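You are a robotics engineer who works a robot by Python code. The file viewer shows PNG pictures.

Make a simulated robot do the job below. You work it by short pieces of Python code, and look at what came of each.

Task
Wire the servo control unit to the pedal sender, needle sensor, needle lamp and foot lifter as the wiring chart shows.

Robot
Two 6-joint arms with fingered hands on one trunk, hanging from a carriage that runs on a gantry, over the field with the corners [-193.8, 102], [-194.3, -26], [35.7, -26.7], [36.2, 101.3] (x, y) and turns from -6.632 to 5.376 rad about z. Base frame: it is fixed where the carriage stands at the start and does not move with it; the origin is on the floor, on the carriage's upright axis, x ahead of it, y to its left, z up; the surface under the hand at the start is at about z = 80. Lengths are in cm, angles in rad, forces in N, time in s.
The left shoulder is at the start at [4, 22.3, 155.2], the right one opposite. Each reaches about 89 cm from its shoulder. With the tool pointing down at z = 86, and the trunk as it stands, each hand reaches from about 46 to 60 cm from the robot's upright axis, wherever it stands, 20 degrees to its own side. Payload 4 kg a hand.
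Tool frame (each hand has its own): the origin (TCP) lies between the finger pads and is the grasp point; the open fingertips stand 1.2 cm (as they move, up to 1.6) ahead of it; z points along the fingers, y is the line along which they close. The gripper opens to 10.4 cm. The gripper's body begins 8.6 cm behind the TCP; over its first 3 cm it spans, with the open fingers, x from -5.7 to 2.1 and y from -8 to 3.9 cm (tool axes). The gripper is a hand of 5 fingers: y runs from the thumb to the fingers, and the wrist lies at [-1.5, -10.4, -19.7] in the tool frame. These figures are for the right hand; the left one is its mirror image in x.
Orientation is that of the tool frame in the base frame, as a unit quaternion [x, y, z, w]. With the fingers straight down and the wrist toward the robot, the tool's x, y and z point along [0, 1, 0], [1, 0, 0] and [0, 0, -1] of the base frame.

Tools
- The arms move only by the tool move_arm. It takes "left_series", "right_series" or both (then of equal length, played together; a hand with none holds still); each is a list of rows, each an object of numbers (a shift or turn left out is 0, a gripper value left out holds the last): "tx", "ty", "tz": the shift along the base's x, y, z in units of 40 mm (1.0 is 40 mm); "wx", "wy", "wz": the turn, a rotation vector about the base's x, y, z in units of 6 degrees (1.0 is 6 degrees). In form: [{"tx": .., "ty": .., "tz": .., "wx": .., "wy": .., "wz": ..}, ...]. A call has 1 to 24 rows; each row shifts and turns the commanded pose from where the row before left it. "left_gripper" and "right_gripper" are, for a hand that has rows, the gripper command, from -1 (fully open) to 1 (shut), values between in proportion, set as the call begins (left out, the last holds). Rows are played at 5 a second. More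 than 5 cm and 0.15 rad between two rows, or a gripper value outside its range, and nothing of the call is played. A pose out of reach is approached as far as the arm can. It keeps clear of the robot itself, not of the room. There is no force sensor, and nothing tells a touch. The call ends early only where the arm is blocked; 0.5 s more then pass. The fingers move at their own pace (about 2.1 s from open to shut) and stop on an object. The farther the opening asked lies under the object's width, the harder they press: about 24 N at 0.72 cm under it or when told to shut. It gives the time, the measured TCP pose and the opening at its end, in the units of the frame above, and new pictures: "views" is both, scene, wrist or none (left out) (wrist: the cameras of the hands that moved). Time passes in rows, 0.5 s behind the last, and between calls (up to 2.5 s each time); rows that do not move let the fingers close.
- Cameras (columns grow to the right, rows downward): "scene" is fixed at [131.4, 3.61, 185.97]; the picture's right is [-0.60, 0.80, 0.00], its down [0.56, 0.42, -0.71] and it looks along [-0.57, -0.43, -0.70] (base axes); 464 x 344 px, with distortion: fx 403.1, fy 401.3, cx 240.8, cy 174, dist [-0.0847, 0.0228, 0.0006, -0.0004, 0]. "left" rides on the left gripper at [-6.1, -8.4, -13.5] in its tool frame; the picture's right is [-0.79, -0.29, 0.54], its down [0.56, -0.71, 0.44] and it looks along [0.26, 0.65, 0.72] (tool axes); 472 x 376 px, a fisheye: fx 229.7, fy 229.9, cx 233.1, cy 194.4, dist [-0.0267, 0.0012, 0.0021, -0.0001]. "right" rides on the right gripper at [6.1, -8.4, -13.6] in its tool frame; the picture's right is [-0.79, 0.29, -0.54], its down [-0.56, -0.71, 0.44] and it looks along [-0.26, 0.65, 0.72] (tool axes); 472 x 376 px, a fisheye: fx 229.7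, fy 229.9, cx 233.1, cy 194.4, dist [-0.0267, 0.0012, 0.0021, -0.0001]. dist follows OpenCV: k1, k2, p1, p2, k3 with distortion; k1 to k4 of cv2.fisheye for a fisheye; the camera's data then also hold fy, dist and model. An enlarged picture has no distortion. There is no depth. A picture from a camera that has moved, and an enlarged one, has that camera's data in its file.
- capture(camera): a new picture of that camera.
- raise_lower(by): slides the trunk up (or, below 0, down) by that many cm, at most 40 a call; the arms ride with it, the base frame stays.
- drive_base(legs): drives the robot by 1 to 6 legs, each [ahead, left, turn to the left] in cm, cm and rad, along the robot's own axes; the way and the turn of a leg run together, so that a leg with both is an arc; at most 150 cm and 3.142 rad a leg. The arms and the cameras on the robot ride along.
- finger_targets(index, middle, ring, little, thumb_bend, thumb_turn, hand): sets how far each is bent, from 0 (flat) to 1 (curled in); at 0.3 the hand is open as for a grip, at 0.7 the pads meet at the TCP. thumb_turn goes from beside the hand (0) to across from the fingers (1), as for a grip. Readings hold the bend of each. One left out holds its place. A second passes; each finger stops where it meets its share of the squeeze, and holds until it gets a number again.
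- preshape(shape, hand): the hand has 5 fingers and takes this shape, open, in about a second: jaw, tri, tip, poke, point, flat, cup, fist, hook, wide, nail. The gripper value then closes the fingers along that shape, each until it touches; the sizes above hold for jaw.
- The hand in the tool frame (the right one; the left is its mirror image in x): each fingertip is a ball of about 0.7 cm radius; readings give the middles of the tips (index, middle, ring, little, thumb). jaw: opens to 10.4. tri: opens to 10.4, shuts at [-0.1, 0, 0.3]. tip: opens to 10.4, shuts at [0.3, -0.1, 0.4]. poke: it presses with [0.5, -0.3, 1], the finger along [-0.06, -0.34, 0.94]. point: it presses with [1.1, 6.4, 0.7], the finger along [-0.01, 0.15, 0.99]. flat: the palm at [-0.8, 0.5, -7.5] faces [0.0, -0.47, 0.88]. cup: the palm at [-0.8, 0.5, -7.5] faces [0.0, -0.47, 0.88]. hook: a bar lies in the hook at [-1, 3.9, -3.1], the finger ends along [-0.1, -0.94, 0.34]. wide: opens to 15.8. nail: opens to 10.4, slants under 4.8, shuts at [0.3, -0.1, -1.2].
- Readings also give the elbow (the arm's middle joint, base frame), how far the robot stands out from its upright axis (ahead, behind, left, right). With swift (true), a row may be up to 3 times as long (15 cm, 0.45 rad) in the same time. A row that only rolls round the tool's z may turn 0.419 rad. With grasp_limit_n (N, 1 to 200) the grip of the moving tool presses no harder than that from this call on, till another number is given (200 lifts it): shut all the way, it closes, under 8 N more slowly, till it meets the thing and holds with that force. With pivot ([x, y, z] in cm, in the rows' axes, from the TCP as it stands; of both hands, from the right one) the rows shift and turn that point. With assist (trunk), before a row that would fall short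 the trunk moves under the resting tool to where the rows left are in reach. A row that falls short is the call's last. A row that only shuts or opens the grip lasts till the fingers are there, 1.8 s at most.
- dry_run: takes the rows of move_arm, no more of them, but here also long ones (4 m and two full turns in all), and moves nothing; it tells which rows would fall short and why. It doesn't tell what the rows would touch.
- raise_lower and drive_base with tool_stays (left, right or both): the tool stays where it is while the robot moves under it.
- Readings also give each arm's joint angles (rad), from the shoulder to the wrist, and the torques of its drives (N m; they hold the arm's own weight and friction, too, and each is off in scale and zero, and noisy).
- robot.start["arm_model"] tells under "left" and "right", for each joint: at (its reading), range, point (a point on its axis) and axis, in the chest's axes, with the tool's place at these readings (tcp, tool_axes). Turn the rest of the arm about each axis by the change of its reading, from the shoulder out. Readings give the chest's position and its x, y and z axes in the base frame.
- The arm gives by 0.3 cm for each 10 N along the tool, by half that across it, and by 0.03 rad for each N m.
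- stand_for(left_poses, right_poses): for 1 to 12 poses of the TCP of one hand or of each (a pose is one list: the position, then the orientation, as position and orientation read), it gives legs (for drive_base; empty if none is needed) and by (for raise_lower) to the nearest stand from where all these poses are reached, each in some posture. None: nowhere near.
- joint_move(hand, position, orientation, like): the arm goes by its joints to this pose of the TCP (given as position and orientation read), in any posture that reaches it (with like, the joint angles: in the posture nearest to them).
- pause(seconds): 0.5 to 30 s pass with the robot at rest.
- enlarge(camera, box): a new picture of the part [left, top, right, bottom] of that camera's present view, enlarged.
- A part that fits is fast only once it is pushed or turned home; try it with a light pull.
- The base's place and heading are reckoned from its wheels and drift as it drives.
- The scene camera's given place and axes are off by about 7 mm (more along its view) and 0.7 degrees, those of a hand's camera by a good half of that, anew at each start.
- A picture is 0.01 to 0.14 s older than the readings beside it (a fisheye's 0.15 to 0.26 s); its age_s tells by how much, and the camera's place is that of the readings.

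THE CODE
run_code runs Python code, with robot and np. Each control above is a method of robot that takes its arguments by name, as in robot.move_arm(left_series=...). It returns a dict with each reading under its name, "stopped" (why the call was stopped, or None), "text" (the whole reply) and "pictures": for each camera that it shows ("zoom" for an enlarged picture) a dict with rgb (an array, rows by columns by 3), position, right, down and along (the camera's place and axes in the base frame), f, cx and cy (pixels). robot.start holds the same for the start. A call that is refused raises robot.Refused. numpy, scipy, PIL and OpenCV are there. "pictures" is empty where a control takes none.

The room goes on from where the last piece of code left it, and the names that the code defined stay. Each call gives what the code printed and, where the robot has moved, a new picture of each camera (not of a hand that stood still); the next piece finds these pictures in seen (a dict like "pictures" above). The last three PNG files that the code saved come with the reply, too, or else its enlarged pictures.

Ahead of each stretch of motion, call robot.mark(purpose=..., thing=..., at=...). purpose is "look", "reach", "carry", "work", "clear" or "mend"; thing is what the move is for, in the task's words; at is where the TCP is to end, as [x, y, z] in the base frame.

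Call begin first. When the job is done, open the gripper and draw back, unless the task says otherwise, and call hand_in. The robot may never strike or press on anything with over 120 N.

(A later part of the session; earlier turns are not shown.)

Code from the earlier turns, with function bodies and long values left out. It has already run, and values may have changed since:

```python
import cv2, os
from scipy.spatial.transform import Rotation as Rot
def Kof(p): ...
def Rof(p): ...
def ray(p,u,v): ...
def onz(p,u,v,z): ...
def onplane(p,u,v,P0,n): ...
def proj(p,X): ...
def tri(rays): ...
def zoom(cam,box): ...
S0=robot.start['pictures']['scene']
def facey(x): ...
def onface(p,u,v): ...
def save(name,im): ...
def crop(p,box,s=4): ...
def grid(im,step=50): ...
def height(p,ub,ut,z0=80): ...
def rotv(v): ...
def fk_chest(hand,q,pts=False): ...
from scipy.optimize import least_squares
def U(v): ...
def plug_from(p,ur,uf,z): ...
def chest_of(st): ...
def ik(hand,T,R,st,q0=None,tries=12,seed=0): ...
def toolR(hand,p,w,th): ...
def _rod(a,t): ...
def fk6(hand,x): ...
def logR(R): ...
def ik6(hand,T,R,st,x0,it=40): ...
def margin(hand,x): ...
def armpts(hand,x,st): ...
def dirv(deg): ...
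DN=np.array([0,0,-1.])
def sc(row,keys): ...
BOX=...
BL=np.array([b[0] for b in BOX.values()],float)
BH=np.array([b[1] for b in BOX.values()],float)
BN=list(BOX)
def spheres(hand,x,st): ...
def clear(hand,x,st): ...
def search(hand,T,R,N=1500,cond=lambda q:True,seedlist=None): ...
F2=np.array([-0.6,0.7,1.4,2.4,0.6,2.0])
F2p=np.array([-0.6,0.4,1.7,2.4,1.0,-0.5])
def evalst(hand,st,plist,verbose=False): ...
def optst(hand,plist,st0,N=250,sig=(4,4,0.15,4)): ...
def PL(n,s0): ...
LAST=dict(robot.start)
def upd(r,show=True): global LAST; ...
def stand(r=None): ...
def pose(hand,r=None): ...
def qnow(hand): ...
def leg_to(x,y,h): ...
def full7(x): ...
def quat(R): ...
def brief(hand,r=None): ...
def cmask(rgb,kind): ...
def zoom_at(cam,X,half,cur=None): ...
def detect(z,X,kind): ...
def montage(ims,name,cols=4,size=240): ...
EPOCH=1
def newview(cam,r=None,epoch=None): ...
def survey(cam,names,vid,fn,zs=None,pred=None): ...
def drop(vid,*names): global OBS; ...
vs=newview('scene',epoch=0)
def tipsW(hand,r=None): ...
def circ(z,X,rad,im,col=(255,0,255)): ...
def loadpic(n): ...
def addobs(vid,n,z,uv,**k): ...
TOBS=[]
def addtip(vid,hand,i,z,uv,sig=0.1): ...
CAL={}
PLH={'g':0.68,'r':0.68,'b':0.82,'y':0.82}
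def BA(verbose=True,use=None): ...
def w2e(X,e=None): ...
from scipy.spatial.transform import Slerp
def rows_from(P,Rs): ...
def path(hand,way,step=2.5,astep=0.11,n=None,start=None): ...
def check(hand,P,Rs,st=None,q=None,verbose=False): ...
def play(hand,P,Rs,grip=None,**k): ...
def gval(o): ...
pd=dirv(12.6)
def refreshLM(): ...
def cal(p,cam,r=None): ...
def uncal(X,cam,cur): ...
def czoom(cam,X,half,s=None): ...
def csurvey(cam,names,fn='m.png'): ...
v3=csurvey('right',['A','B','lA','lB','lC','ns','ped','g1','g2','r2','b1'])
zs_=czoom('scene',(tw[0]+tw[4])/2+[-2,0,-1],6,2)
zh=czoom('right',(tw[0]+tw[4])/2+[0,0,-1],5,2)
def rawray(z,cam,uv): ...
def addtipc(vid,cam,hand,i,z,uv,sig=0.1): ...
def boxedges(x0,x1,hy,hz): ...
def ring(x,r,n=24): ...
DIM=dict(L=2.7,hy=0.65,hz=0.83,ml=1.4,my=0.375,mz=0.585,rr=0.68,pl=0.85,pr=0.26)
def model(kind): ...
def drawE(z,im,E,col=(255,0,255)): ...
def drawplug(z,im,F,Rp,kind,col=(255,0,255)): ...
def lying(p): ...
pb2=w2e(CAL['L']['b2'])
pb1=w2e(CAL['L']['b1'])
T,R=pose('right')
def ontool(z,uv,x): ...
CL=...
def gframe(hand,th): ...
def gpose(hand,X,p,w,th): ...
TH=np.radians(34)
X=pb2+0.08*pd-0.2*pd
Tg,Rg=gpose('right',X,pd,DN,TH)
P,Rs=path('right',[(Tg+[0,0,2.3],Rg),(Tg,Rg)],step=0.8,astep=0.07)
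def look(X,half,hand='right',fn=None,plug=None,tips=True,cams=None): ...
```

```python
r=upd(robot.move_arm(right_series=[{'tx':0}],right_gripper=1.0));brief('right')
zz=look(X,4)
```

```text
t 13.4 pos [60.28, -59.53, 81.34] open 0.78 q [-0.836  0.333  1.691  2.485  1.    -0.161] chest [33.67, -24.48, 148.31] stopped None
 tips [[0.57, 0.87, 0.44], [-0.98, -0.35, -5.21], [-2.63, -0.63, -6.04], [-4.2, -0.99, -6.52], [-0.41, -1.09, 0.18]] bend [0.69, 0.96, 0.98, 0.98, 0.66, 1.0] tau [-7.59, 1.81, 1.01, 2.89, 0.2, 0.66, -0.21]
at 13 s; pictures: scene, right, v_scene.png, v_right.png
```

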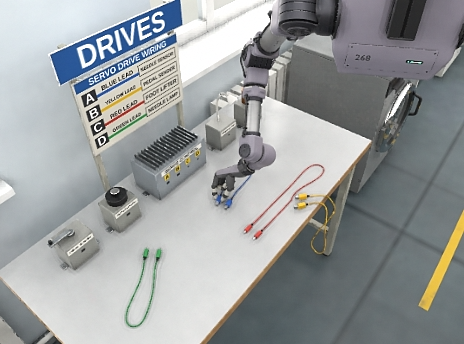

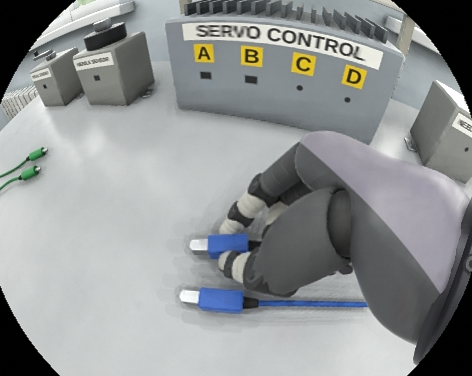

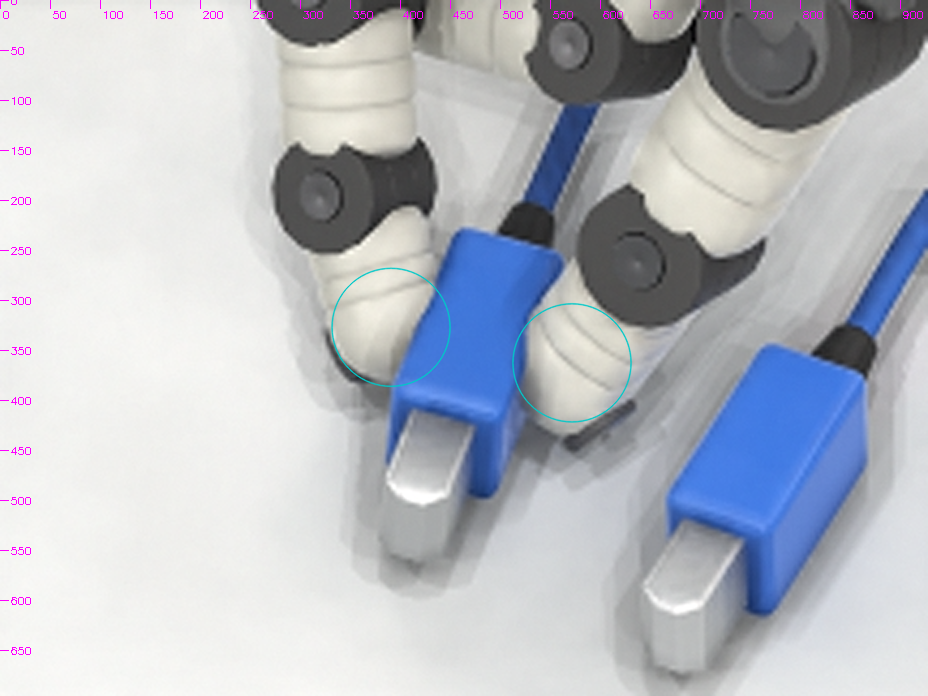

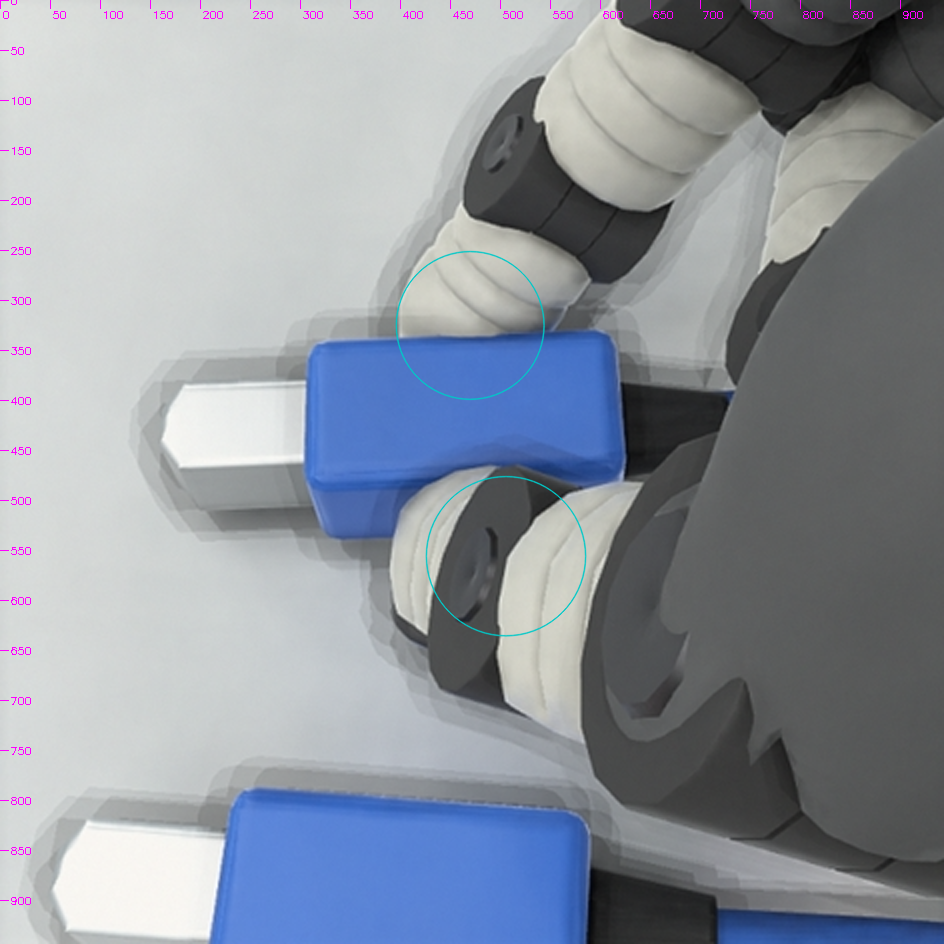

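```python
DIM['rad']=0.1
_sp=np.array([U(v) for v in np.random.RandomState(0).randn(400,3)])
def hullpts(kind,D=None):
    D=D or DIM;r=D['rad']
    if kind=='rect':
        out=[]
        for sx in(-1,1):
          for sy in(-1,1):
            for sz in(-1,1):
                c=np.array([-D['L']/2+sx*(D['L']/2-r),sy*(D['hy']-r),sz*(D['hz']-r)])
                for d in([1,0,0],[0,1,0],[0,0,1],[1,1,0],[1,0,1],[0,1,1],[1,1,1],[2,1,0],[1,2,0],[0,1,2],[0,2,1],[2,0,1],[1,0,2]):out.append(c+r*U(d)*[sx,sy,sz])
        return np.array(out)
    a=np.linspace(0,2*np.pi,48,endpoint=False);b=0.04
    return np.vstack([np.c_[np.full(48,x),rr*np.cos(a),rr*np.sin(a)] for x,rr in((0,D['rr']-b),(-b,D['rr']),(-D['Lr']+b,D['rr']),(-D['Lr'],D['rr']-b))])
DIM['Lr']=2.7
def chroma(rgb,kind):
    f=rgb.astype(np.float32);R_,G,B=f[...,0],f[...,1],f[...,2];s=f.sum(2)+60
    return {'yellow':(np.minimum(R_,G)-B)/s,'green':(G-np.maximum(R_,B))/s,'red':(R_-np.maximum(G,B))/s,'blue':(B-R_)/s}[kind]
def bodycontour(z,color,F,Rp,kind,thr=0.5):
    v=chroma(cv2.GaussianBlur(z['rgb'],(0,0),0.8),color);uv=proj(z,hullpts(kind)@Rp.T+F)
    ppc=z['f']/((F-z['position'])@z['along']);w=np.zeros(v.shape,np.uint8);cv2.fillConvexPoly(w,cv2.convexHull(uv.astype(np.int32)),1)
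    k=int(1.0*ppc)|1;wd=cv2.dilate(w,cv2.getStructuringElement(cv2.MORPH_ELLIPSE,(k,k)))
    hi=np.percentile(v[wd>0],93);lo=np.median(v[wd==0]);m=((v>lo+thr*(hi-lo))&(wd>0)).astype(np.uint8)
    n,lab,stt,_=cv2.connectedComponentsWithStats(m);keep=[i for i in range(1,n) if (w[lab==i].mean()>0.5 and stt[i,4]>0.06*ppc**2)]
    m=np.isin(lab,keep).astype(np.uint8);cs,_=cv2.findContours(m,cv2.RETR_EXTERNAL,cv2.CHAIN_APPROX_NONE)
    if not cs:return np.zeros((0,2)),ppc
    P=np.vstack([c[:,0] for c in cs]).astype(float);return P[::max(1,len(P)//250)],ppc
def sdist(P,uv):
    h=cv2.convexHull(uv.astype(np.float32),returnPoints=False)[:,0];H=uv[h];E=np.roll(H,-1,0)-H;ln=np.linalg.norm(E,axis=1);ok=ln>1e-6;H,E,ln=H[ok],E[ok],ln[ok]
    N=np.c_[E[:,1],-E[:,0]]/ln[:,None]
    if ((H.mean(0)-H)*N).sum()>0:N=-N
    return (P@N.T-(H*N).sum(1)).max(1)+0.5
def fitplug(zs,color,F0,R0_,kind,sp=0.4,sr=(0.15,0.15,0.15),dims=False,shift=0.0,verbose=True,table=False):
    F,Rp=np.array(F0,float),R0_;D=dict(DIM);x=np.zeros(6+4+2*len(zs));DK=['L','hy','hz','rad'] if kind=='rect' else ['Lr','rr','hz','rad']
    def un(x):
        D=dict(DIM)
        for k,d in zip(DK,x[6:10]):D[k]=DIM[k]+(d if dims else 0)
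        return F0+x[:3],R0_@rotv(x[3:6]),D
    for it,sc_ in enumerate((0.3,0.12,0.05,0.025)):
        if it<3:C=[bodycontour(z,color,F,Rp,kind) for z in zs]
        def res(x):
            F,Rp,D=un(x);Hp=hullpts(kind,D)@Rp.T+F;o=[]
            for j,(z,(P,ppc)) in enumerate(zip(zs,C)):
                if not len(P):continue
                d=sdist(P,proj(z,Hp)+x[10+2*j:12+2*j]*ppc)/ppc
                o.append(np.where(d>0,np.sqrt(2*(np.sqrt(1+(d/sc_)**2)-1))*1.0,np.tanh(d/sc_))*sc_/0.03*np.sqrt(40/len(P)))
            o+=[x[:3]/sp,x[3:6]/np.array(sr),x[6:10]/0.1,x[10:]/max(shift,1e-3)]
            if table:o.append([(F[2]-CAL['tz']-PLH[color[0]])/0.02,Rp[2,0]/0.01])
            return np.concatenate(o)
        r=least_squares(res,x,diff_step=None,x_scale=0.1,jac='2-point',max_nfev=40);x=r.x;F,Rp,D=un(x)
    if verbose:
        sd=np.sqrt(np.diag(np.linalg.inv(r.jac.T@r.jac)))
        print('fit F',F,'axis',Rp[:,0],'drot',np.degrees(x[3:6]).round(1),'sd',sd[:3].round(2),np.degrees(sd[3:6]).round(1),'shift',x[10:].round(2),{k:round(D[k],3) for k in DK} if dims else '')
    return F,Rp,C,x[10:].reshape(-1,2),D
def showfit(zs,F,Rp,kind,C=None,sh=None,fn='f',extra=None):
    for j,z in enumerate(zs):
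        im=z['rgb'].copy();z2=dict(z)
        if sh is not None:z2['cx']=z['cx']+sh[j][0]*C[j][1];z2['cy']=z['cy']+sh[j][1]*C[j][1]
        drawplug(z2,im,F,Rp,kind)
        if C is not None:
            for p in C[j][0]:cv2.circle(im,(int(p[0]),int(p[1])),1,(255,255,0),-1)
        if extra is not None:drawE(z,im,extra,(0,255,0))
        save('%s%d.png'%(fn,j),grid(im))
zs=[czoom(c_,pb1,3,2) for c_ in('scene','right')]
o1=fitplug(zs,'blue',pb1+1.43*pd,lying(pd),'rect',dims=True,shift=0.1)
zs=[czoom(c_,pb2+0.5*pd,3,2) for c_ in('scene','right')]
F,Rp,C,sh,D=fitplug(zs,'blue',pb2+1.43*pd,lying(dirv(18)),'rect',shift=0.1)
showfit(zs,F,Rp,'rect',C,sh)
```

```text
fit F [ 61.334 -55.258  80.788] axis [ 0.976  0.219 -0.003] drot [-3.3  0.2  0.1] sd [0.08 0.08 0.16] [1.2 2.  0.5] shift [-0.    0.    0.   -0.02] {'L': np.float64(2.766), 'hy': np.float64(0.619), 'hz': np.float64(0.849), 'rad': np.float64(-0.025)}
fit F [ 62.003 -58.744  81.429] axis [0.914 0.386 0.126] drot [-3.2 -7.4  4.7] sd [0.08 0.08 0.1 ] [1.1 1.  0.6] shift [-0.01  0.04  0.03 -0.02]
at 13 s; pictures: f0.png, f1.png
```

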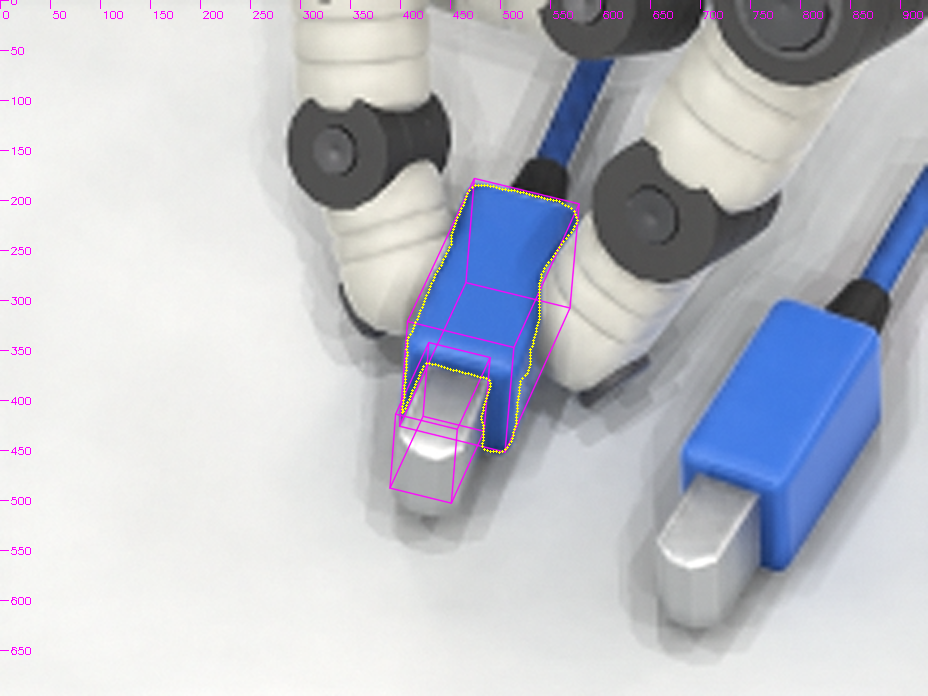

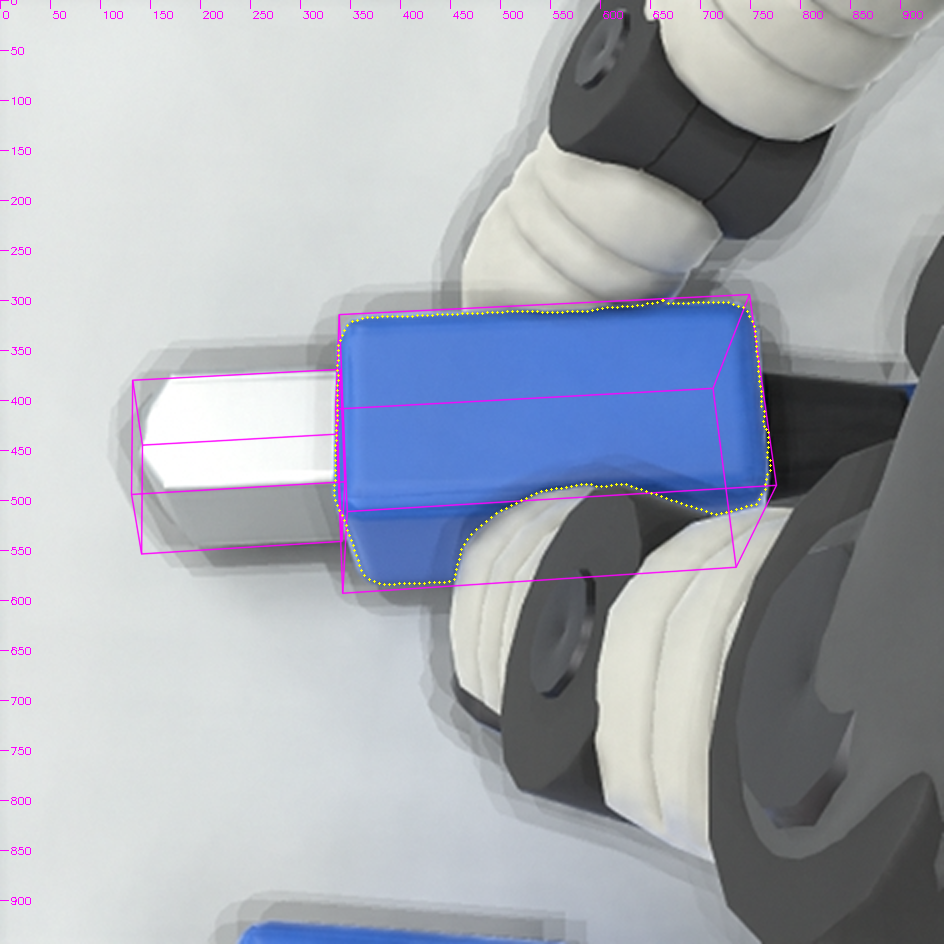

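```python
zs1=[czoom(c_,pb1+0.5*pd,2.8,2) for c_ in('scene','right')]
DIM.update(L=2.75,hy=0.63,hz=0.83,rad=0.12)
F1=pb1+1.46*pd;F1[2]=CAL['tz']+0.83
showfit(zs1,F1,lying(pd),'rect')
```

```text
at 13 s; pictures: f0.png, f1.png
```

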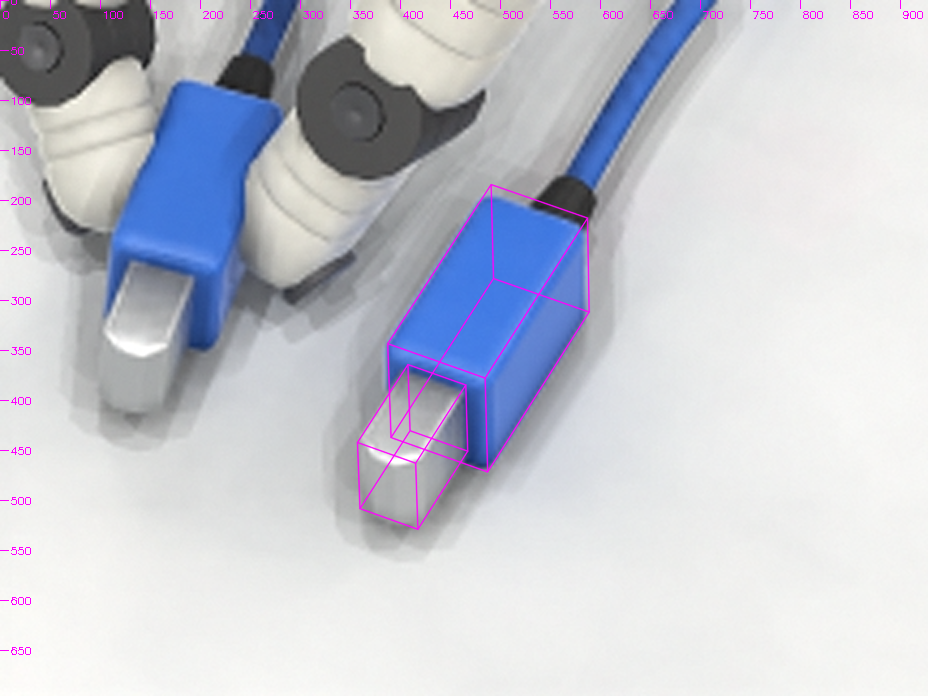

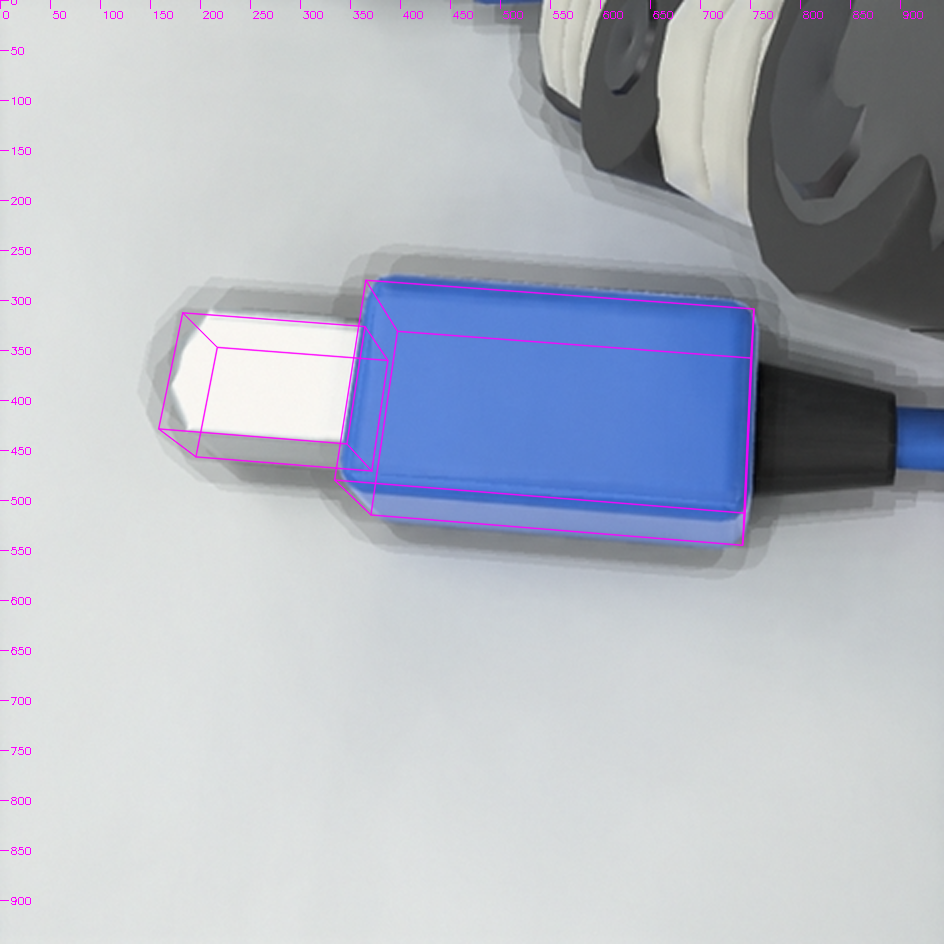

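```python
def fitplug(zs,color,F0,R0_,kind,sp=0.4,sr=(0.15,0.15,0.15),dims=False,shift=0.0,verbose=True,table=False,picks=(),scales=(0.25,0.12,0.06,0.04,0.04)):
    """picks: (view, (u,v), point a in plug frame, point b or None): the pixel lies on the line a-b, or is the point a"""
    F0=np.array(F0,float);F,Rp=F0,R0_;x=np.zeros(6+3+2*len(zs));DK=['L','hy','hz'] if kind=='rect' else ['Lr','rr','hz']
    def un(x):
        D=dict(DIM)
        for k,d in zip(DK,x[6:9]):D[k]=DIM[k]+(d if dims else 0)
        return F0+x[:3],R0_@rotv(x[3:6]),D
    H0=hullpts(kind)
    def dists(x):
        F,Rp,D=un(x);Hp=(hullpts(kind,D) if dims else H0)@Rp.T+F
        return [sdist(P,proj(z,Hp)+x[9+2*j:11+2*j]*ppc)/ppc if len(P) else np.zeros(0) for j,(z,(P,ppc)) in enumerate(zip(zs,C))]
    for it,sc_ in enumerate(scales):
        if it<3:C=[bodycontour(z,color,F,Rp,kind) for z in zs]
        for rep in range(3):
            Wt=[np.where(d>0,1/(1+(d/(2*sc_))**2),np.clip(1-(d/sc_)**2,0,1)**2) for d in dists(x)]
            def res(x):
                F,Rp,D=un(x);o=[np.sqrt(w*40/max(len(d),1))*d/0.03 for d,w in zip(dists(x),Wt)]
                for j,uv,a_,b_ in picks:
                    ppc=C[j][1];A_=proj(zs[j],F+Rp@np.array(a_,float))[0]+x[9+2*j:11+2*j]*ppc
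                    if b_ is None:o.append((A_-uv)/ppc/0.025)
                    else:
                        B_=proj(zs[j],F+Rp@np.array(b_,float))[0]+x[9+2*j:11+2*j]*ppc;t=U(B_-A_);e=np.array(uv)-A_;o.append([(t[0]*e[1]-t[1]*e[0])/ppc/0.015])
                o+=[x[:3]/sp,x[3:6]/np.array(sr),x[6:9]/0.1,x[9:]/max(shift,1e-3)]
                if table:o.append([(F[2]-CAL['tz']-PLH[color[0]])/0.03,Rp[2,0]/0.01])
                return np.concatenate(o)
            r0=res(x);J=np.array([(res(x+1e-3*e)-r0)/1e-3 for e in np.eye(len(x))]).T
            x=x-np.linalg.solve(J.T@J,J.T@r0);F,Rp,D=un(x)
    if verbose:
        sd=np.sqrt(np.diag(np.linalg.inv(J.T@J)))
        print('fit F',F,'axis',Rp[:,0],'wide',Rp[:,2],'drot',np.degrees(x[3:6]).round(1),'sd',sd[:3].round(2),np.degrees(sd[3:6]).round(1),'shift',x[9:].round(2),'inl',[round(float(w.mean()),2) for w in Wt if len(w)],{k:round(float(D[k]),3) for k in DK} if dims else '')
    return F,Rp,C,x[9:].reshape(-1,2),D
DIM.update(L=2.78,hy=0.67,hz=0.86,rad=0.12,ml=1.3);PLH.update(b=0.86,y=0.86)
o1=fitplug(zs1,'blue',F1,lying(pd),'rect',dims=True,shift=0.1,table=True,sr=(0.01,0.01,0.1))
o1=fitplug(zs1,'blue',F1,lying(pd),'rect',shift=0.1)
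F,Rp,C,sh,D=fitplug(zs,'blue',pb2+1.45*pd+[0,0.3,0.05],lying(dirv(22)),'rect',shift=0.1)
showfit(zs,F,Rp,'rect',C,sh)
```

```text
fit F [ 61.357 -55.155  81.062] axis [0.975 0.223 0.002] wide [-0.002 -0.     1.   ] drot [ 0.  -0.1  0.3] sd [0.07 0.07 0.03] [0.5 0.4 0.4] shift [-0.02  0.07  0.05 -0.02] inl [0.71, 0.62] {'L': 2.782, 'hy': 0.658, 'hz': 0.841}
fit F [ 61.353 -55.198  80.958] axis [0.974 0.224 0.021] wide [-0.035  0.059  0.998] drot [-3.7 -1.2  0.3] sd [0.08 0.06 0.08] [0.5 1.6 0.4] shift [ 0.01 -0.    0.01 -0.04] inl [0.61, 0.72] 
fit F [ 62.012 -58.857  81.127] axis [0.912 0.389 0.128] wide [-0.145  0.012  0.989] drot [-3.8 -7.4  0.8] sd [0.08 0.08 0.09] [1.  0.9 0.6] shift [ 0.07 -0.06 -0.05 -0.03] inl [0.35, 0.58]
at 13 s; pictures: f0.png, f1.png
```

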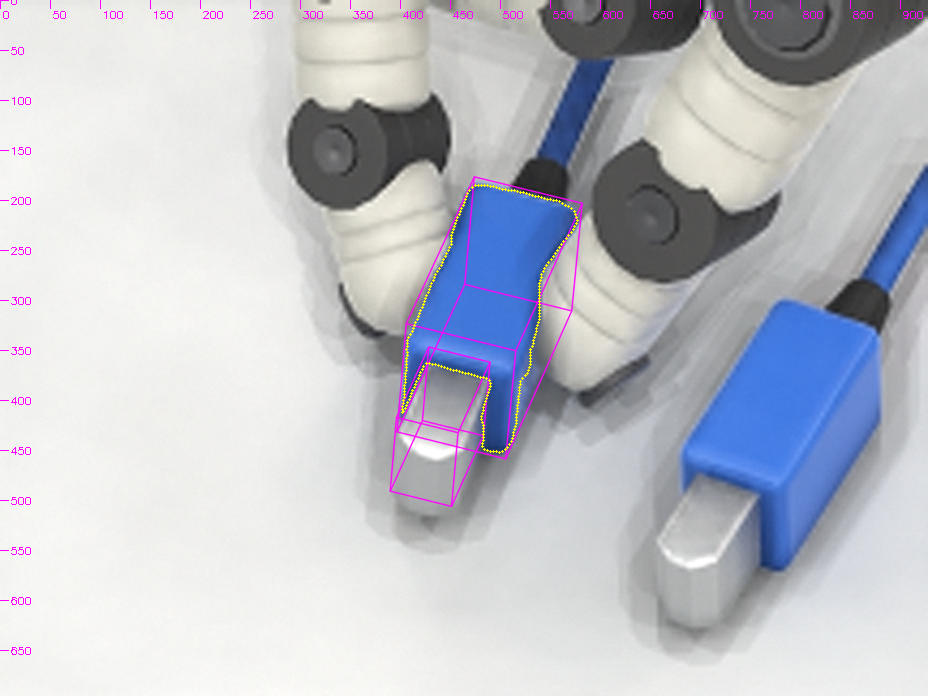

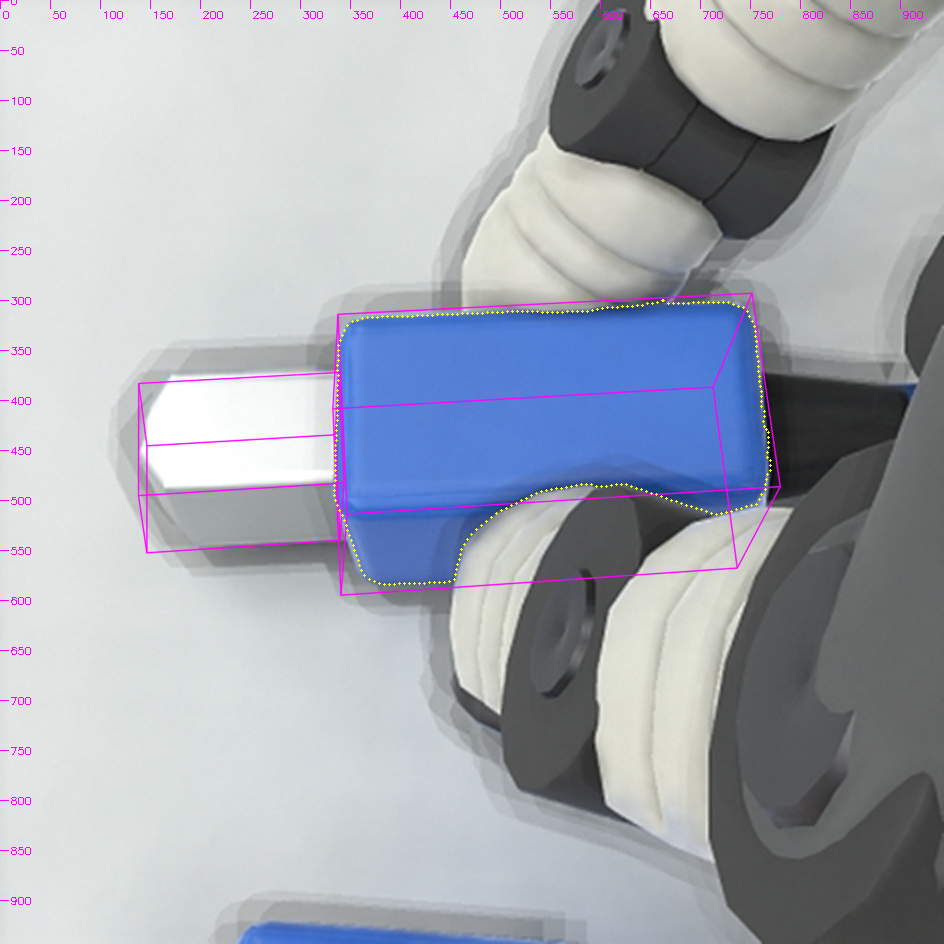

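```python
DIM.update(hy=0.66,hz=0.85);PLH.update(b=0.85,y=0.85)
def mline(sy,sz): return ([0,sy*DIM['my'],sz*DIM['mz']],[1,sy*DIM['my'],sz*DIM['mz']])
def mroot(sy,sz): return ([0,sy*DIM['my'],sz*DIM['mz']],None)
def mtip(sy,sz): return ([DIM['ml'],sy*0.2,sz*DIM['mz']],None)
picks=[(0,(427,363),*mroot(-1,1)),(0,(490,378),*mroot(1,1)),(0,(401,425),*mline(-1,1)),(0,(467,438),*mline(1,1)),(0,(430,458),*mtip(0,1)),(0,(424,517),*mtip(0,-1)),
 (1,(175,377),*mline(-1,1)),(1,(330,372),*mline(-1,1)),(1,(170,489),*mline(1,1)),(1,(330,484),*mline(1,1)),(1,(215,545),*mline(1,-1)),(1,(335,542),*mline(1,-1)),(1,(141,442),*mtip(0,1))]
F,Rp,C,sh,D=fitplug(zs,'blue',pb2+1.45*pd+[0,0.3,0.05],lying(dirv(22)),'rect',shift=0.1,picks=picks,scales=(0.06,0.05,0.04,0.04))
showfit(zs,F,Rp,'rect',C,sh)
T,R=pose('right');HF=R.T@(F-T);HR=R.T@Rp;print('in hand',HF,HR)
print('camera in plug frame',HR.T@(np.array([6.1,-7.6,-13.1])-HF),'knuckle',HR.T@(np.array([1.3,3.2,-6.5])-HF))
```

```text
fit F [ 62.044 -58.837  81.068] axis [0.925 0.381 0.007] wide [-0.026  0.044  0.999] drot [-2.9 -0.4  0.4] sd [0.08 0.07 0.08] [0.6 0.5 0.3] shift [ 0.09  0.04  0.03 -0.09] inl [0.41, 0.37] 
in hand [ 1.274 -0.668  1.264] [[ 0.749 -0.4    0.528]
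 [-0.383 -0.912 -0.147]
 [ 0.54  -0.092 -0.837]]
camera in plug frame [-1.484  5.707 15.585] knuckle [-5.654 -2.826  5.939]
at 13 s; pictures: f0.png, f1.png
```

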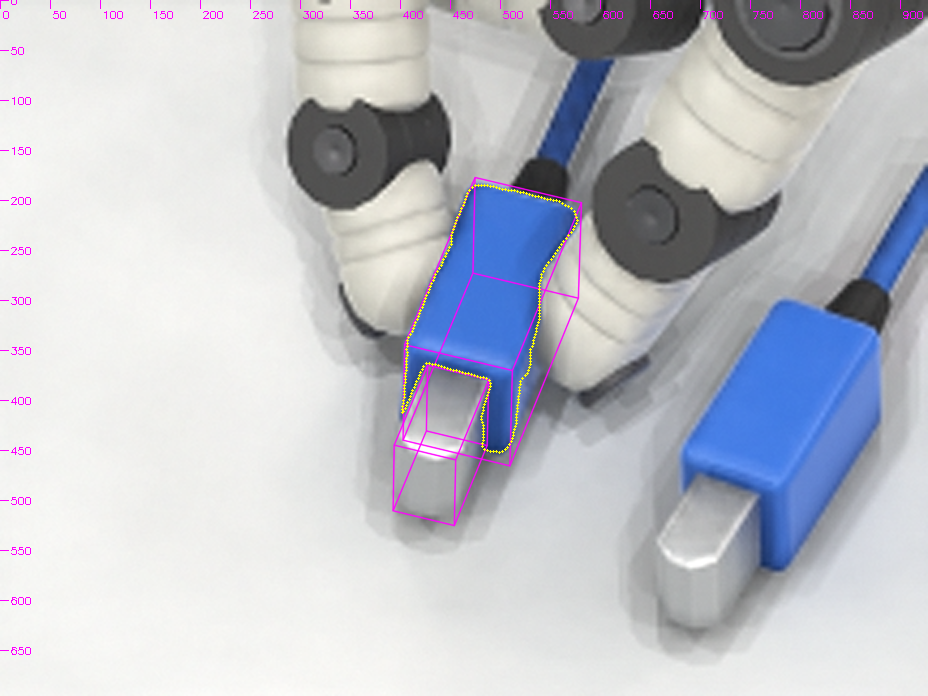

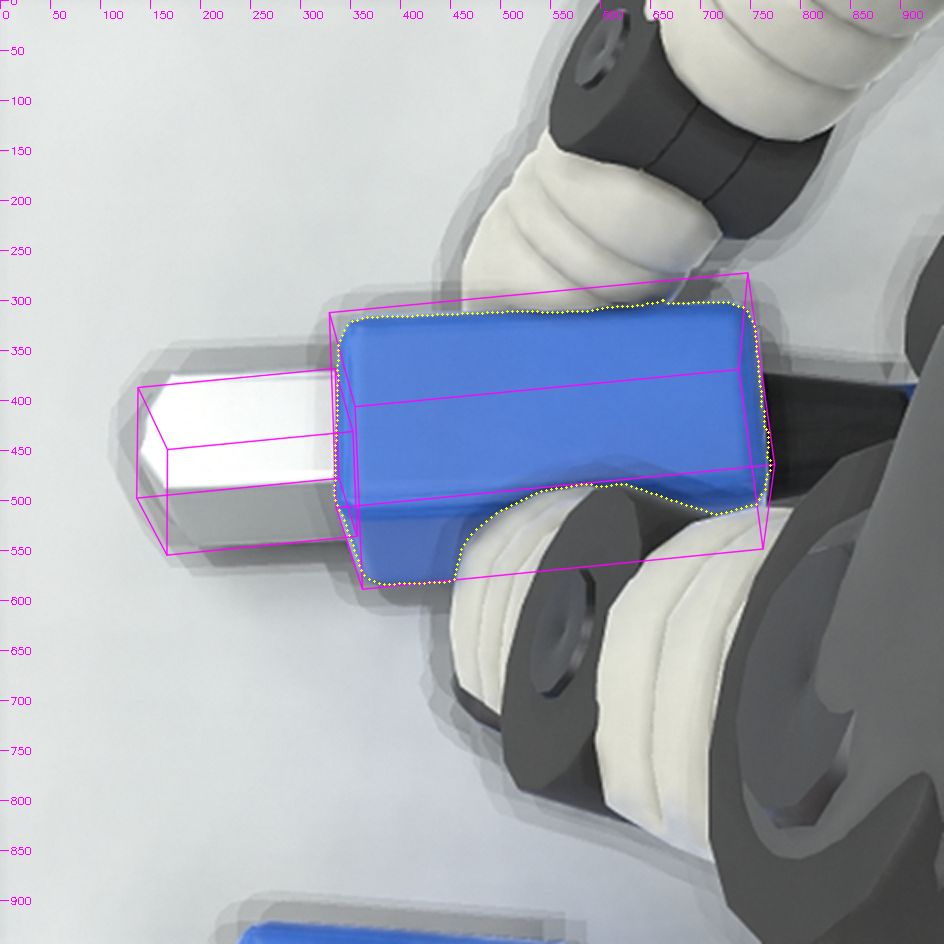

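```python
r=robot.capture(camera='right');print(r.keys());print(r['text'][:600]);print(LAST['right_orientation'])
zs=[czoom(c_,pb2+0.5*pd,3,2) for c_ in('scene','right')]
for j in(0,1):
    o=fitplug([zs[j]],'blue',F,Rp,'rect',table=True,sr=(0.05,0.01,0.15),picks=[(0,)+p[1:] for p in picks if p[0]==j],scales=(0.1,0.06,0.04,0.04))
    print(np.degrees(np.arctan2(o[1][1,0],o[1][0,0])));showfit([zs[j]],o[0],o[1],'rect',o[2],fn='f%d'%j)
```

```text
dict_keys(['stopped', 'text', 'taken', 'pictures'])
taken
[0.956, -0.017, 0.29, -0.049]
fit F [ 62.028 -58.759  81.054] axis [0.918 0.397 0.002] wide [-0.033  0.073  0.997] drot [-1.7  0.2  1. ] sd [0.02 0.02 0.03] [0.9 0.3 0.3] shift [ 0. -0.] inl [0.4] 
23.38430263243069
fit F [ 62.032 -58.918  81.056] axis [0.942 0.336 0.004] wide [-0.022  0.05   0.999] drot [-0.2  0.3 -2.7] sd [0.01 0.01 0.03] [0.6 0.4 0.3] shift [ 0. -0.] inl [0.66] 
19.636592692892464
at 13 s; pictures: f00.png, f10.png
```

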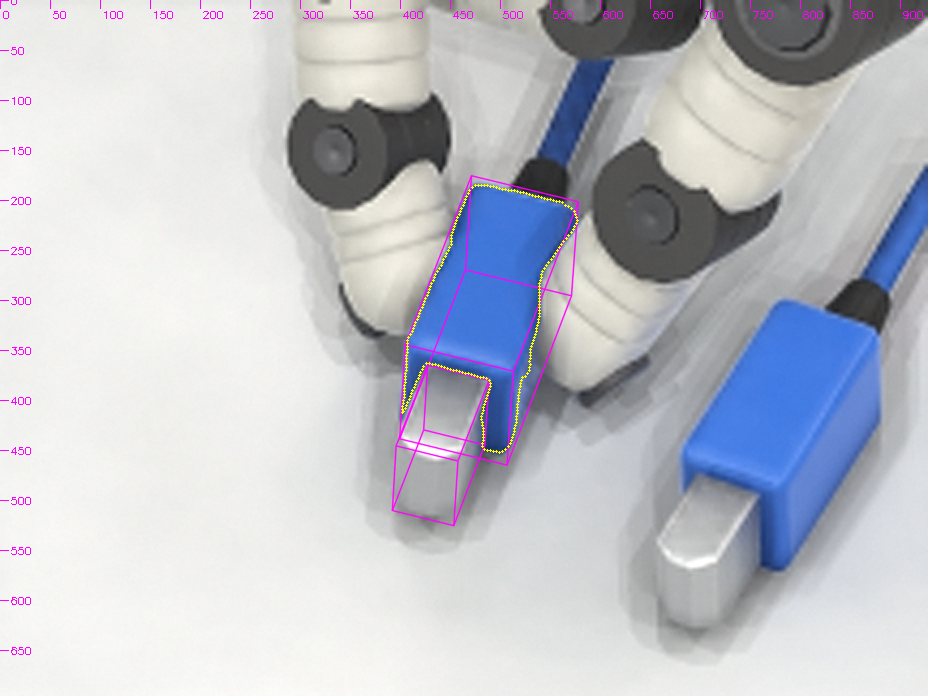

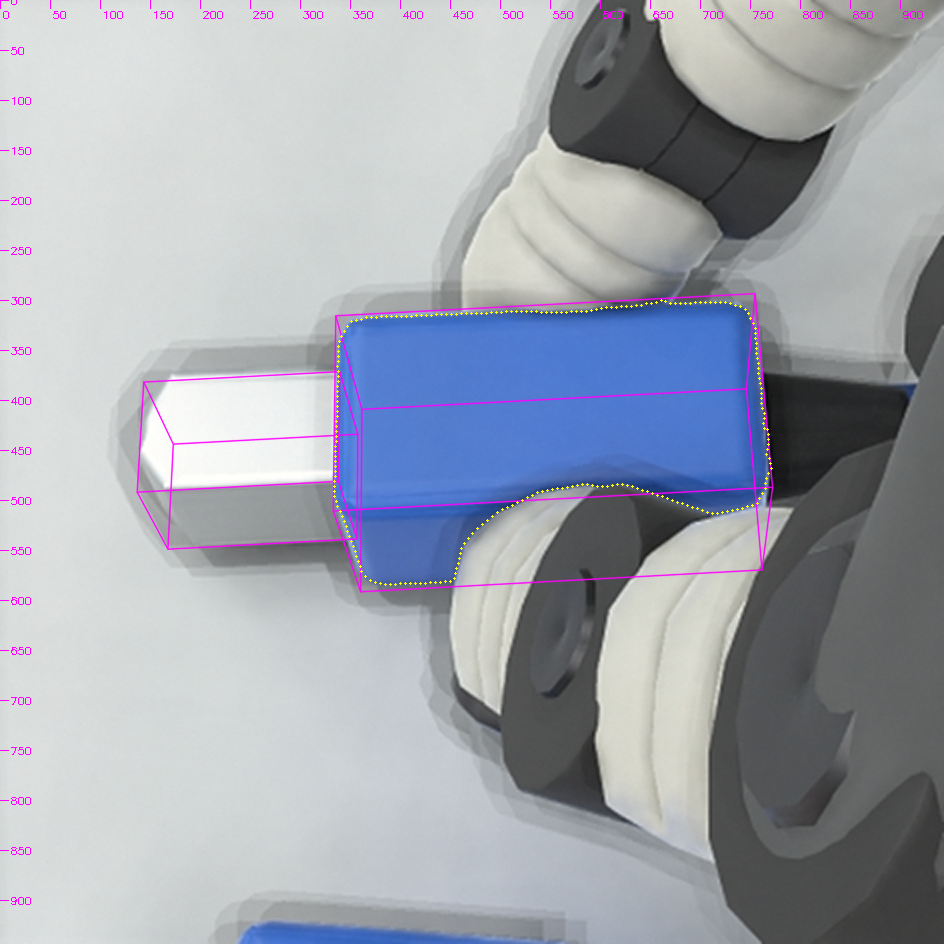

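```python
HS=np.array([[1.3,3.2,-6.8,1.1],[-1,3.3,-6.8,1.1],[-3,3.1,-7,1.1],[-5,2.6,-7.6,1.1],[-1,3.1,-3,1.0],[-3,2.9,-3.5,1.0],[-5,2.5,-4.4,1.0],[0.9,2.6,-2.9,1.0],[-1.5,0.5,-10,2.5],[0.3,-4,-5,1.5],[0.3,-5.5,-9,2],[6.1,-7.9,-13.6,1.3]])
def handclear(hand,P,Rs,skip=0):
    H=HS.copy()
    if hand=='left':H[:,0]*=-1
    out=[]
    for T,R in zip(P,Rs):
        S=T+H[:,:3]@R.T;d=np.linalg.norm(np.maximum(np.maximum(BL[None]-S[:,None],S[:,None]-BH[None]),0),axis=2)-H[:,3:4]
        i,j=np.unravel_index(d.argmin(),d.shape);out.append((round(float(d[i,j]),1),BN[j],int(i)))
    return out
def setboxes():
    global BL,BH
    tz=CAL['tz'];L={n:w2e(v) for n,v in CAL['L'].items()};fy=L['A'][1]
    BOX['table']=([-2,-96,70],[128,-29.5,tz]);BOX['ctl']=([L['D'][0]-4.7,-89,80],[L['A'][0]+4.7,fy,94.8])
    for k,n,top in(('lampbox','lamp',90),('lift','lift',90),('ns','ns',93),('ped','ped',92)):BOX[k]=([L[n][0]-4.9,-85,80],[L[n][0]+4.9,L[n][1],top])
    x,y=L['lamp'][:2];BOX['lamp']=([x-2.5,y-6,89],[x+2.5,y-1,105]);BOX['shade']=([x-2.5,y-2,99],[x+2.5,y+5,105])
    x,y=L['lift'][:2];BOX['coil']=([x-3,y-7,89],[x+3,y-1,99])
    BL=np.array([b[0] for b in BOX.values()],float);BH=np.array([b[1] for b in BOX.values()],float)
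setboxes()
def facedir():
    d=U(w2e(CAL['L']['A'])-w2e(CAL['L']['D']));d[2]=0;d=U(d);return d,np.cross(d,[0,0,1.])
ex,pin=facedir();print(ex,pin)
def sockR(wide): w=U(wide);return np.c_[pin,np.cross(w,pin),w]
def tool_for(Fw,Rw): R=Rw@HR.T;return np.array(Fw)-R@HF,R
SA=w2e(CAL['L']['A'])
Tp,Rpre=tool_for(SA-pin*(1.3+2.7)+[0,0,0.8],sockR(-ex))
T,R=pose('right');sl=Slerp([0,1],Rot.from_matrix([R,Rpre]))
way=[(T+[0,0,2.5],R),(np.r_[T[:2]+0.35*(Tp-T)[:2],88.5],sl(0.45).as_matrix()),(Tp+[0,1.0,1.0],sl(0.92).as_matrix()),(Tp,Rpre)]
P,Rs=path('right',way,step=2.0,astep=0.115);print(Tp);check('right',P,Rs,verbose=False);print(handclear('right',P,Rs))
Ti,Ri=tool_for(SA,sockR(-ex));print(handclear('right',[Ti],[Ri]));check('right',[Tp,Ti],[Rpre,Ri],q=F2)
```

```text
[ 1.    -0.004  0.   ] [-0.004 -1.     0.   ]
[ 68.128 -69.978  86.263]
rows 27 margin 0.12 sv 5.1 clear 8.3 ctl max dq 0.13 end q [-0.892  0.541  1.604  2.078  0.602  2.7  ]
[(0.8, 'table', 6), (2.0, 'table', 6), (3.1, 'table', 6), (3.5, 'table', 6), (3.7, 'table', 6), (4.0, 'table', 6), (4.2, 'table', 6), (4.4, 'table', 6), (4.6, 'table', 6), (4.7, 'table', 6), (4.8, 'table', 6), (4.8, 'table', 6), (4.8, 'table', 6), (4.8, 'table', 6), (4.7, 'table', 6), (4.7, 'table', 6), (4.6, 'table', 5), (4.5, 'table', 5), (4.5, 'table', 5), (4.3, 'table', 4), (4.1, 'table', 4), (4.0, 'table', 4), (3.8, 'table', 0), (3.5, 'table', 0), (3.3, 'table', 0), (3.0, 'table', 0), (2.5, 'table', 0), (2.1, 'table', 0)]
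[(0.4, 'ctl', 11)]
rows 1 margin 0.13 sv 4.4 clear 4.3 ctl max dq 0.70 end q [-0.881  0.564  1.489  1.96   0.551  2.868]
at 13 s; pictures: none, as the robot has not moved
```

```python
SN=w2e(CAL['L']['ns']);Tn,Rn=tool_for(SN,sockR(-ex));s_=stand()
for dz,dh in((0,0),(-4,0),(-7,0),(-10,0),(-4,-0.2),(-7,-0.2)):
    print(dz,dh);evalst('right',(s_[0],s_[1],s_[2]+dh,s_[3]+dz),[('pick',T,R,F2p),('Ap',Tp,Rpre,F2),('A',Ti,Ri,F2),('NS',Tn,Rn,F2)],True)
```

```text
0 0
   pick [-0.839  0.335  1.692  2.485  0.999 -0.159] 8.3 9.4 table {'sh': [48.0, -42.0, 148.0], 'el': [35.0, -63.0, 124.0], 'fe': [53.0, -52.0, 102.0], 'wr': [48.0, -51.0, 98.0]}
   Ap [-0.893  0.541  1.604  2.079  0.602  2.7  ] 5.1 8.3 ctl {'sh': [48.0, -42.0, 148.0], 'el': [39.0, -68.0, 127.0], 'fe': [55.0, -60.0, 102.0], 'wr': [51.0, -62.0, 98.0]}
   A [-0.881  0.564  1.489  1.96   0.551  2.868] 4.4 4.3 ctl {'sh': [48.0, -42.0, 148.0], 'el': [40.0, -68.0, 127.0], 'fe': [55.0, -63.0, 101.0], 'wr': [51.0, -66.0, 97.0]}
   NS [-0.483  0.731  1.188  2.436  0.338  2.461] 3.6 4.2 ctl {'sh': [48.0, -42.0, 148.0], 'el': [52.0, -66.0, 124.0], 'fe': [73.0, -65.0, 102.0], 'wr': [69.0, -66.0, 97.0]}
-4 0
   pick [-0.929  0.4    1.859  2.55   1.093 -0.173] 8.7 9.4 table {'sh': [48.0, -42.0, 144.0], 'el': [34.0, -65.0, 123.0], 'fe': [53.0, -52.0, 102.0], 'wr': [48.0, -51.0, 98.0]}
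   Ap [-1.008  0.648  1.769  2.199  0.704  2.672] 6.1 8.3 ctl {'sh': [48.0, -42.0, 144.0], 'el': [40.0, -71.0, 127.0], 'fe': [55.0, -60.0, 102.0], 'wr': [51.0, -62.0, 98.0]}
   A [-1.01   0.674  1.663  2.111  0.648  2.819] 5.5 4.3 ctl {'sh': [48.0, -42.0, 144.0], 'el': [41.0, -71.0, 127.0], 'fe': [55.0, -63.0, 101.0], 'wr': [51.0, -66.0, 97.0]}
   NS [-0.616  0.851  1.373  2.595  0.445  2.442] 4.9 4.2 ctl {'sh': [48.0, -42.0, 144.0], 'el': [52.0, -70.0, 124.0], 'fe': [73.0, -65.0, 102.0], 'wr': [69.0, -66.0, 97.0]}
-7 0
   pick [-0.992  0.459  1.976  2.594  1.167 -0.167] 8.7 9.2 shade {'sh': [48.0, -42.0, 141.0], 'el': [35.0, -67.0, 122.0], 'fe': [53.0, -52.0, 102.0], 'wr': [48.0, -51.0, 98.0]}
   Ap [-1.096  0.742  1.883  2.264  0.794  2.689] 6.9 8.3 ctl {'sh': [48.0, -42.0, 141.0], 'el': [41.0, -73.0, 127.0], 'fe': [55.0, -60.0, 102.0], 'wr': [51.0, -62.0, 98.0]}
   A [-1.107  0.769  1.78   2.188  0.737  2.828] 6.3 4.3 ctl {'sh': [48.0, -42.0, 141.0], 'el': [42.0, -73.0, 128.0], 'fe': [55.0, -63.0, 101.0], 'wr': [51.0, -66.0, 97.0]}
   NS [-0.715  0.954  1.497  2.662  0.53   2.494] 5.7 4.2 ctl {'sh': [48.0, -42.0, 141.0], 'el': [53.0, -72.0, 124.0], 'fe': [73.0, -65.0, 102.0], 'wr': [69.0, -66.0, 97.0]}
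-10 0
   pick [-1.053  0.529  2.086  2.636  1.244 -0.145] 8.3 8.0 shade {'sh': [48.0, -42.0, 138.0], 'el': [36.0, -69.0, 121.0], 'fe': [53.0, -52.0, 102.0], 'wr': [48.0, -51.0, 98.0]}
   Ap None
   A None
   NS [-0.822  1.077  1.611  2.704  0.621  2.593] 6.3 4.2 ctl {'sh': [48.0, -42.0, 138.0], 'el': [55.0, -73.0, 125.0], 'fe': [73.0, -64.0, 102.0], 'wr': [69.0, -66.0, 97.0]}
-4 -0.2
   pick [-0.804  0.39   1.869  2.56   1.04  -0.418] 8.6 9.4 table {'sh': [44.0, -44.0, 144.0], 'el': [29.0, -63.0, 120.0], 'fe': [52.0, -53.0, 102.0], 'wr': [48.0, -51.0, 98.0]}
   Ap [-0.842  0.683  1.774  2.37   0.577  2.356] 5.8 8.3 ctl {'sh': [44.0, -44.0, 144.0], 'el': [34.0, -71.0, 124.0], 'fe': [55.0, -62.0, 103.0], 'wr': [51.0, -62.0, 98.0]}
   A [-0.843  0.726  1.679  2.289  0.517  2.501] 5.1 4.3 ctl {'sh': [44.0, -44.0, 144.0], 'el': [35.0, -71.0, 125.0], 'fe': [55.0, -65.0, 102.0], 'wr': [51.0, -66.0, 97.0]}
   NS None
-7 -0.2
   pick [-0.857  0.448  1.985  2.608  1.118 -0.419] 8.7 7.8 shade {'sh': [44.0, -44.0, 141.0], 'el': [29.0, -65.0, 119.0], 'fe': [52.0, -53.0, 102.0], 'wr': [48.0, -51.0, 98.0]}
   Ap [-0.918  0.781  1.887  2.429  0.669  2.385] 6.6 8.3 ctl {'sh': [44.0, -44.0, 141.0], 'el': [35.0, -73.0, 124.0], 'fe': [55.0, -61.0, 103.0], 'wr': [51.0, -62.0, 98.0]}
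   A [-0.931  0.828  1.794  2.358  0.609  2.526] 5.9 4.3 ctl {'sh': [44.0, -44.0, 141.0], 'el': [36.0, -74.0, 125.0], 'fe': [55.0, -65.0, 102.0], 'wr': [51.0, -66.0, 97.0]}
   NS None
at 13 s; pictures: none, as the robot has not moved
```

```python
r=upd(robot.finger_targets(thumb_turn=0.94,hand='right'));brief('right');print(r['right_orientation'],r['right_shape'])
zz=look(X,3.5)
```

```text
t 14.4 pos [60.14, -59.52, 81.06] open 0.78 q [-0.836  0.333  1.688  2.484  0.998 -0.162] chest [33.65, -24.48, 148.3] stopped None
 tips [[0.57, 0.87, 0.44], [-1.04, -0.29, -5.52], [-2.57, -0.68, -6.31], [-4.21, -1.08, -6.68], [1.59, -1.17, 0.17]] bend [0.7, 0.98, 1.0, 1.0, 0.67, 0.89] tau [-5.92, 1.72, 0.86, 3.57, -0.28, 0.5, -0.06]
[0.956, -0.017, 0.288, -0.049] fingers
at 14 s; pictures: scene, v_scene.png, v_right.png
```

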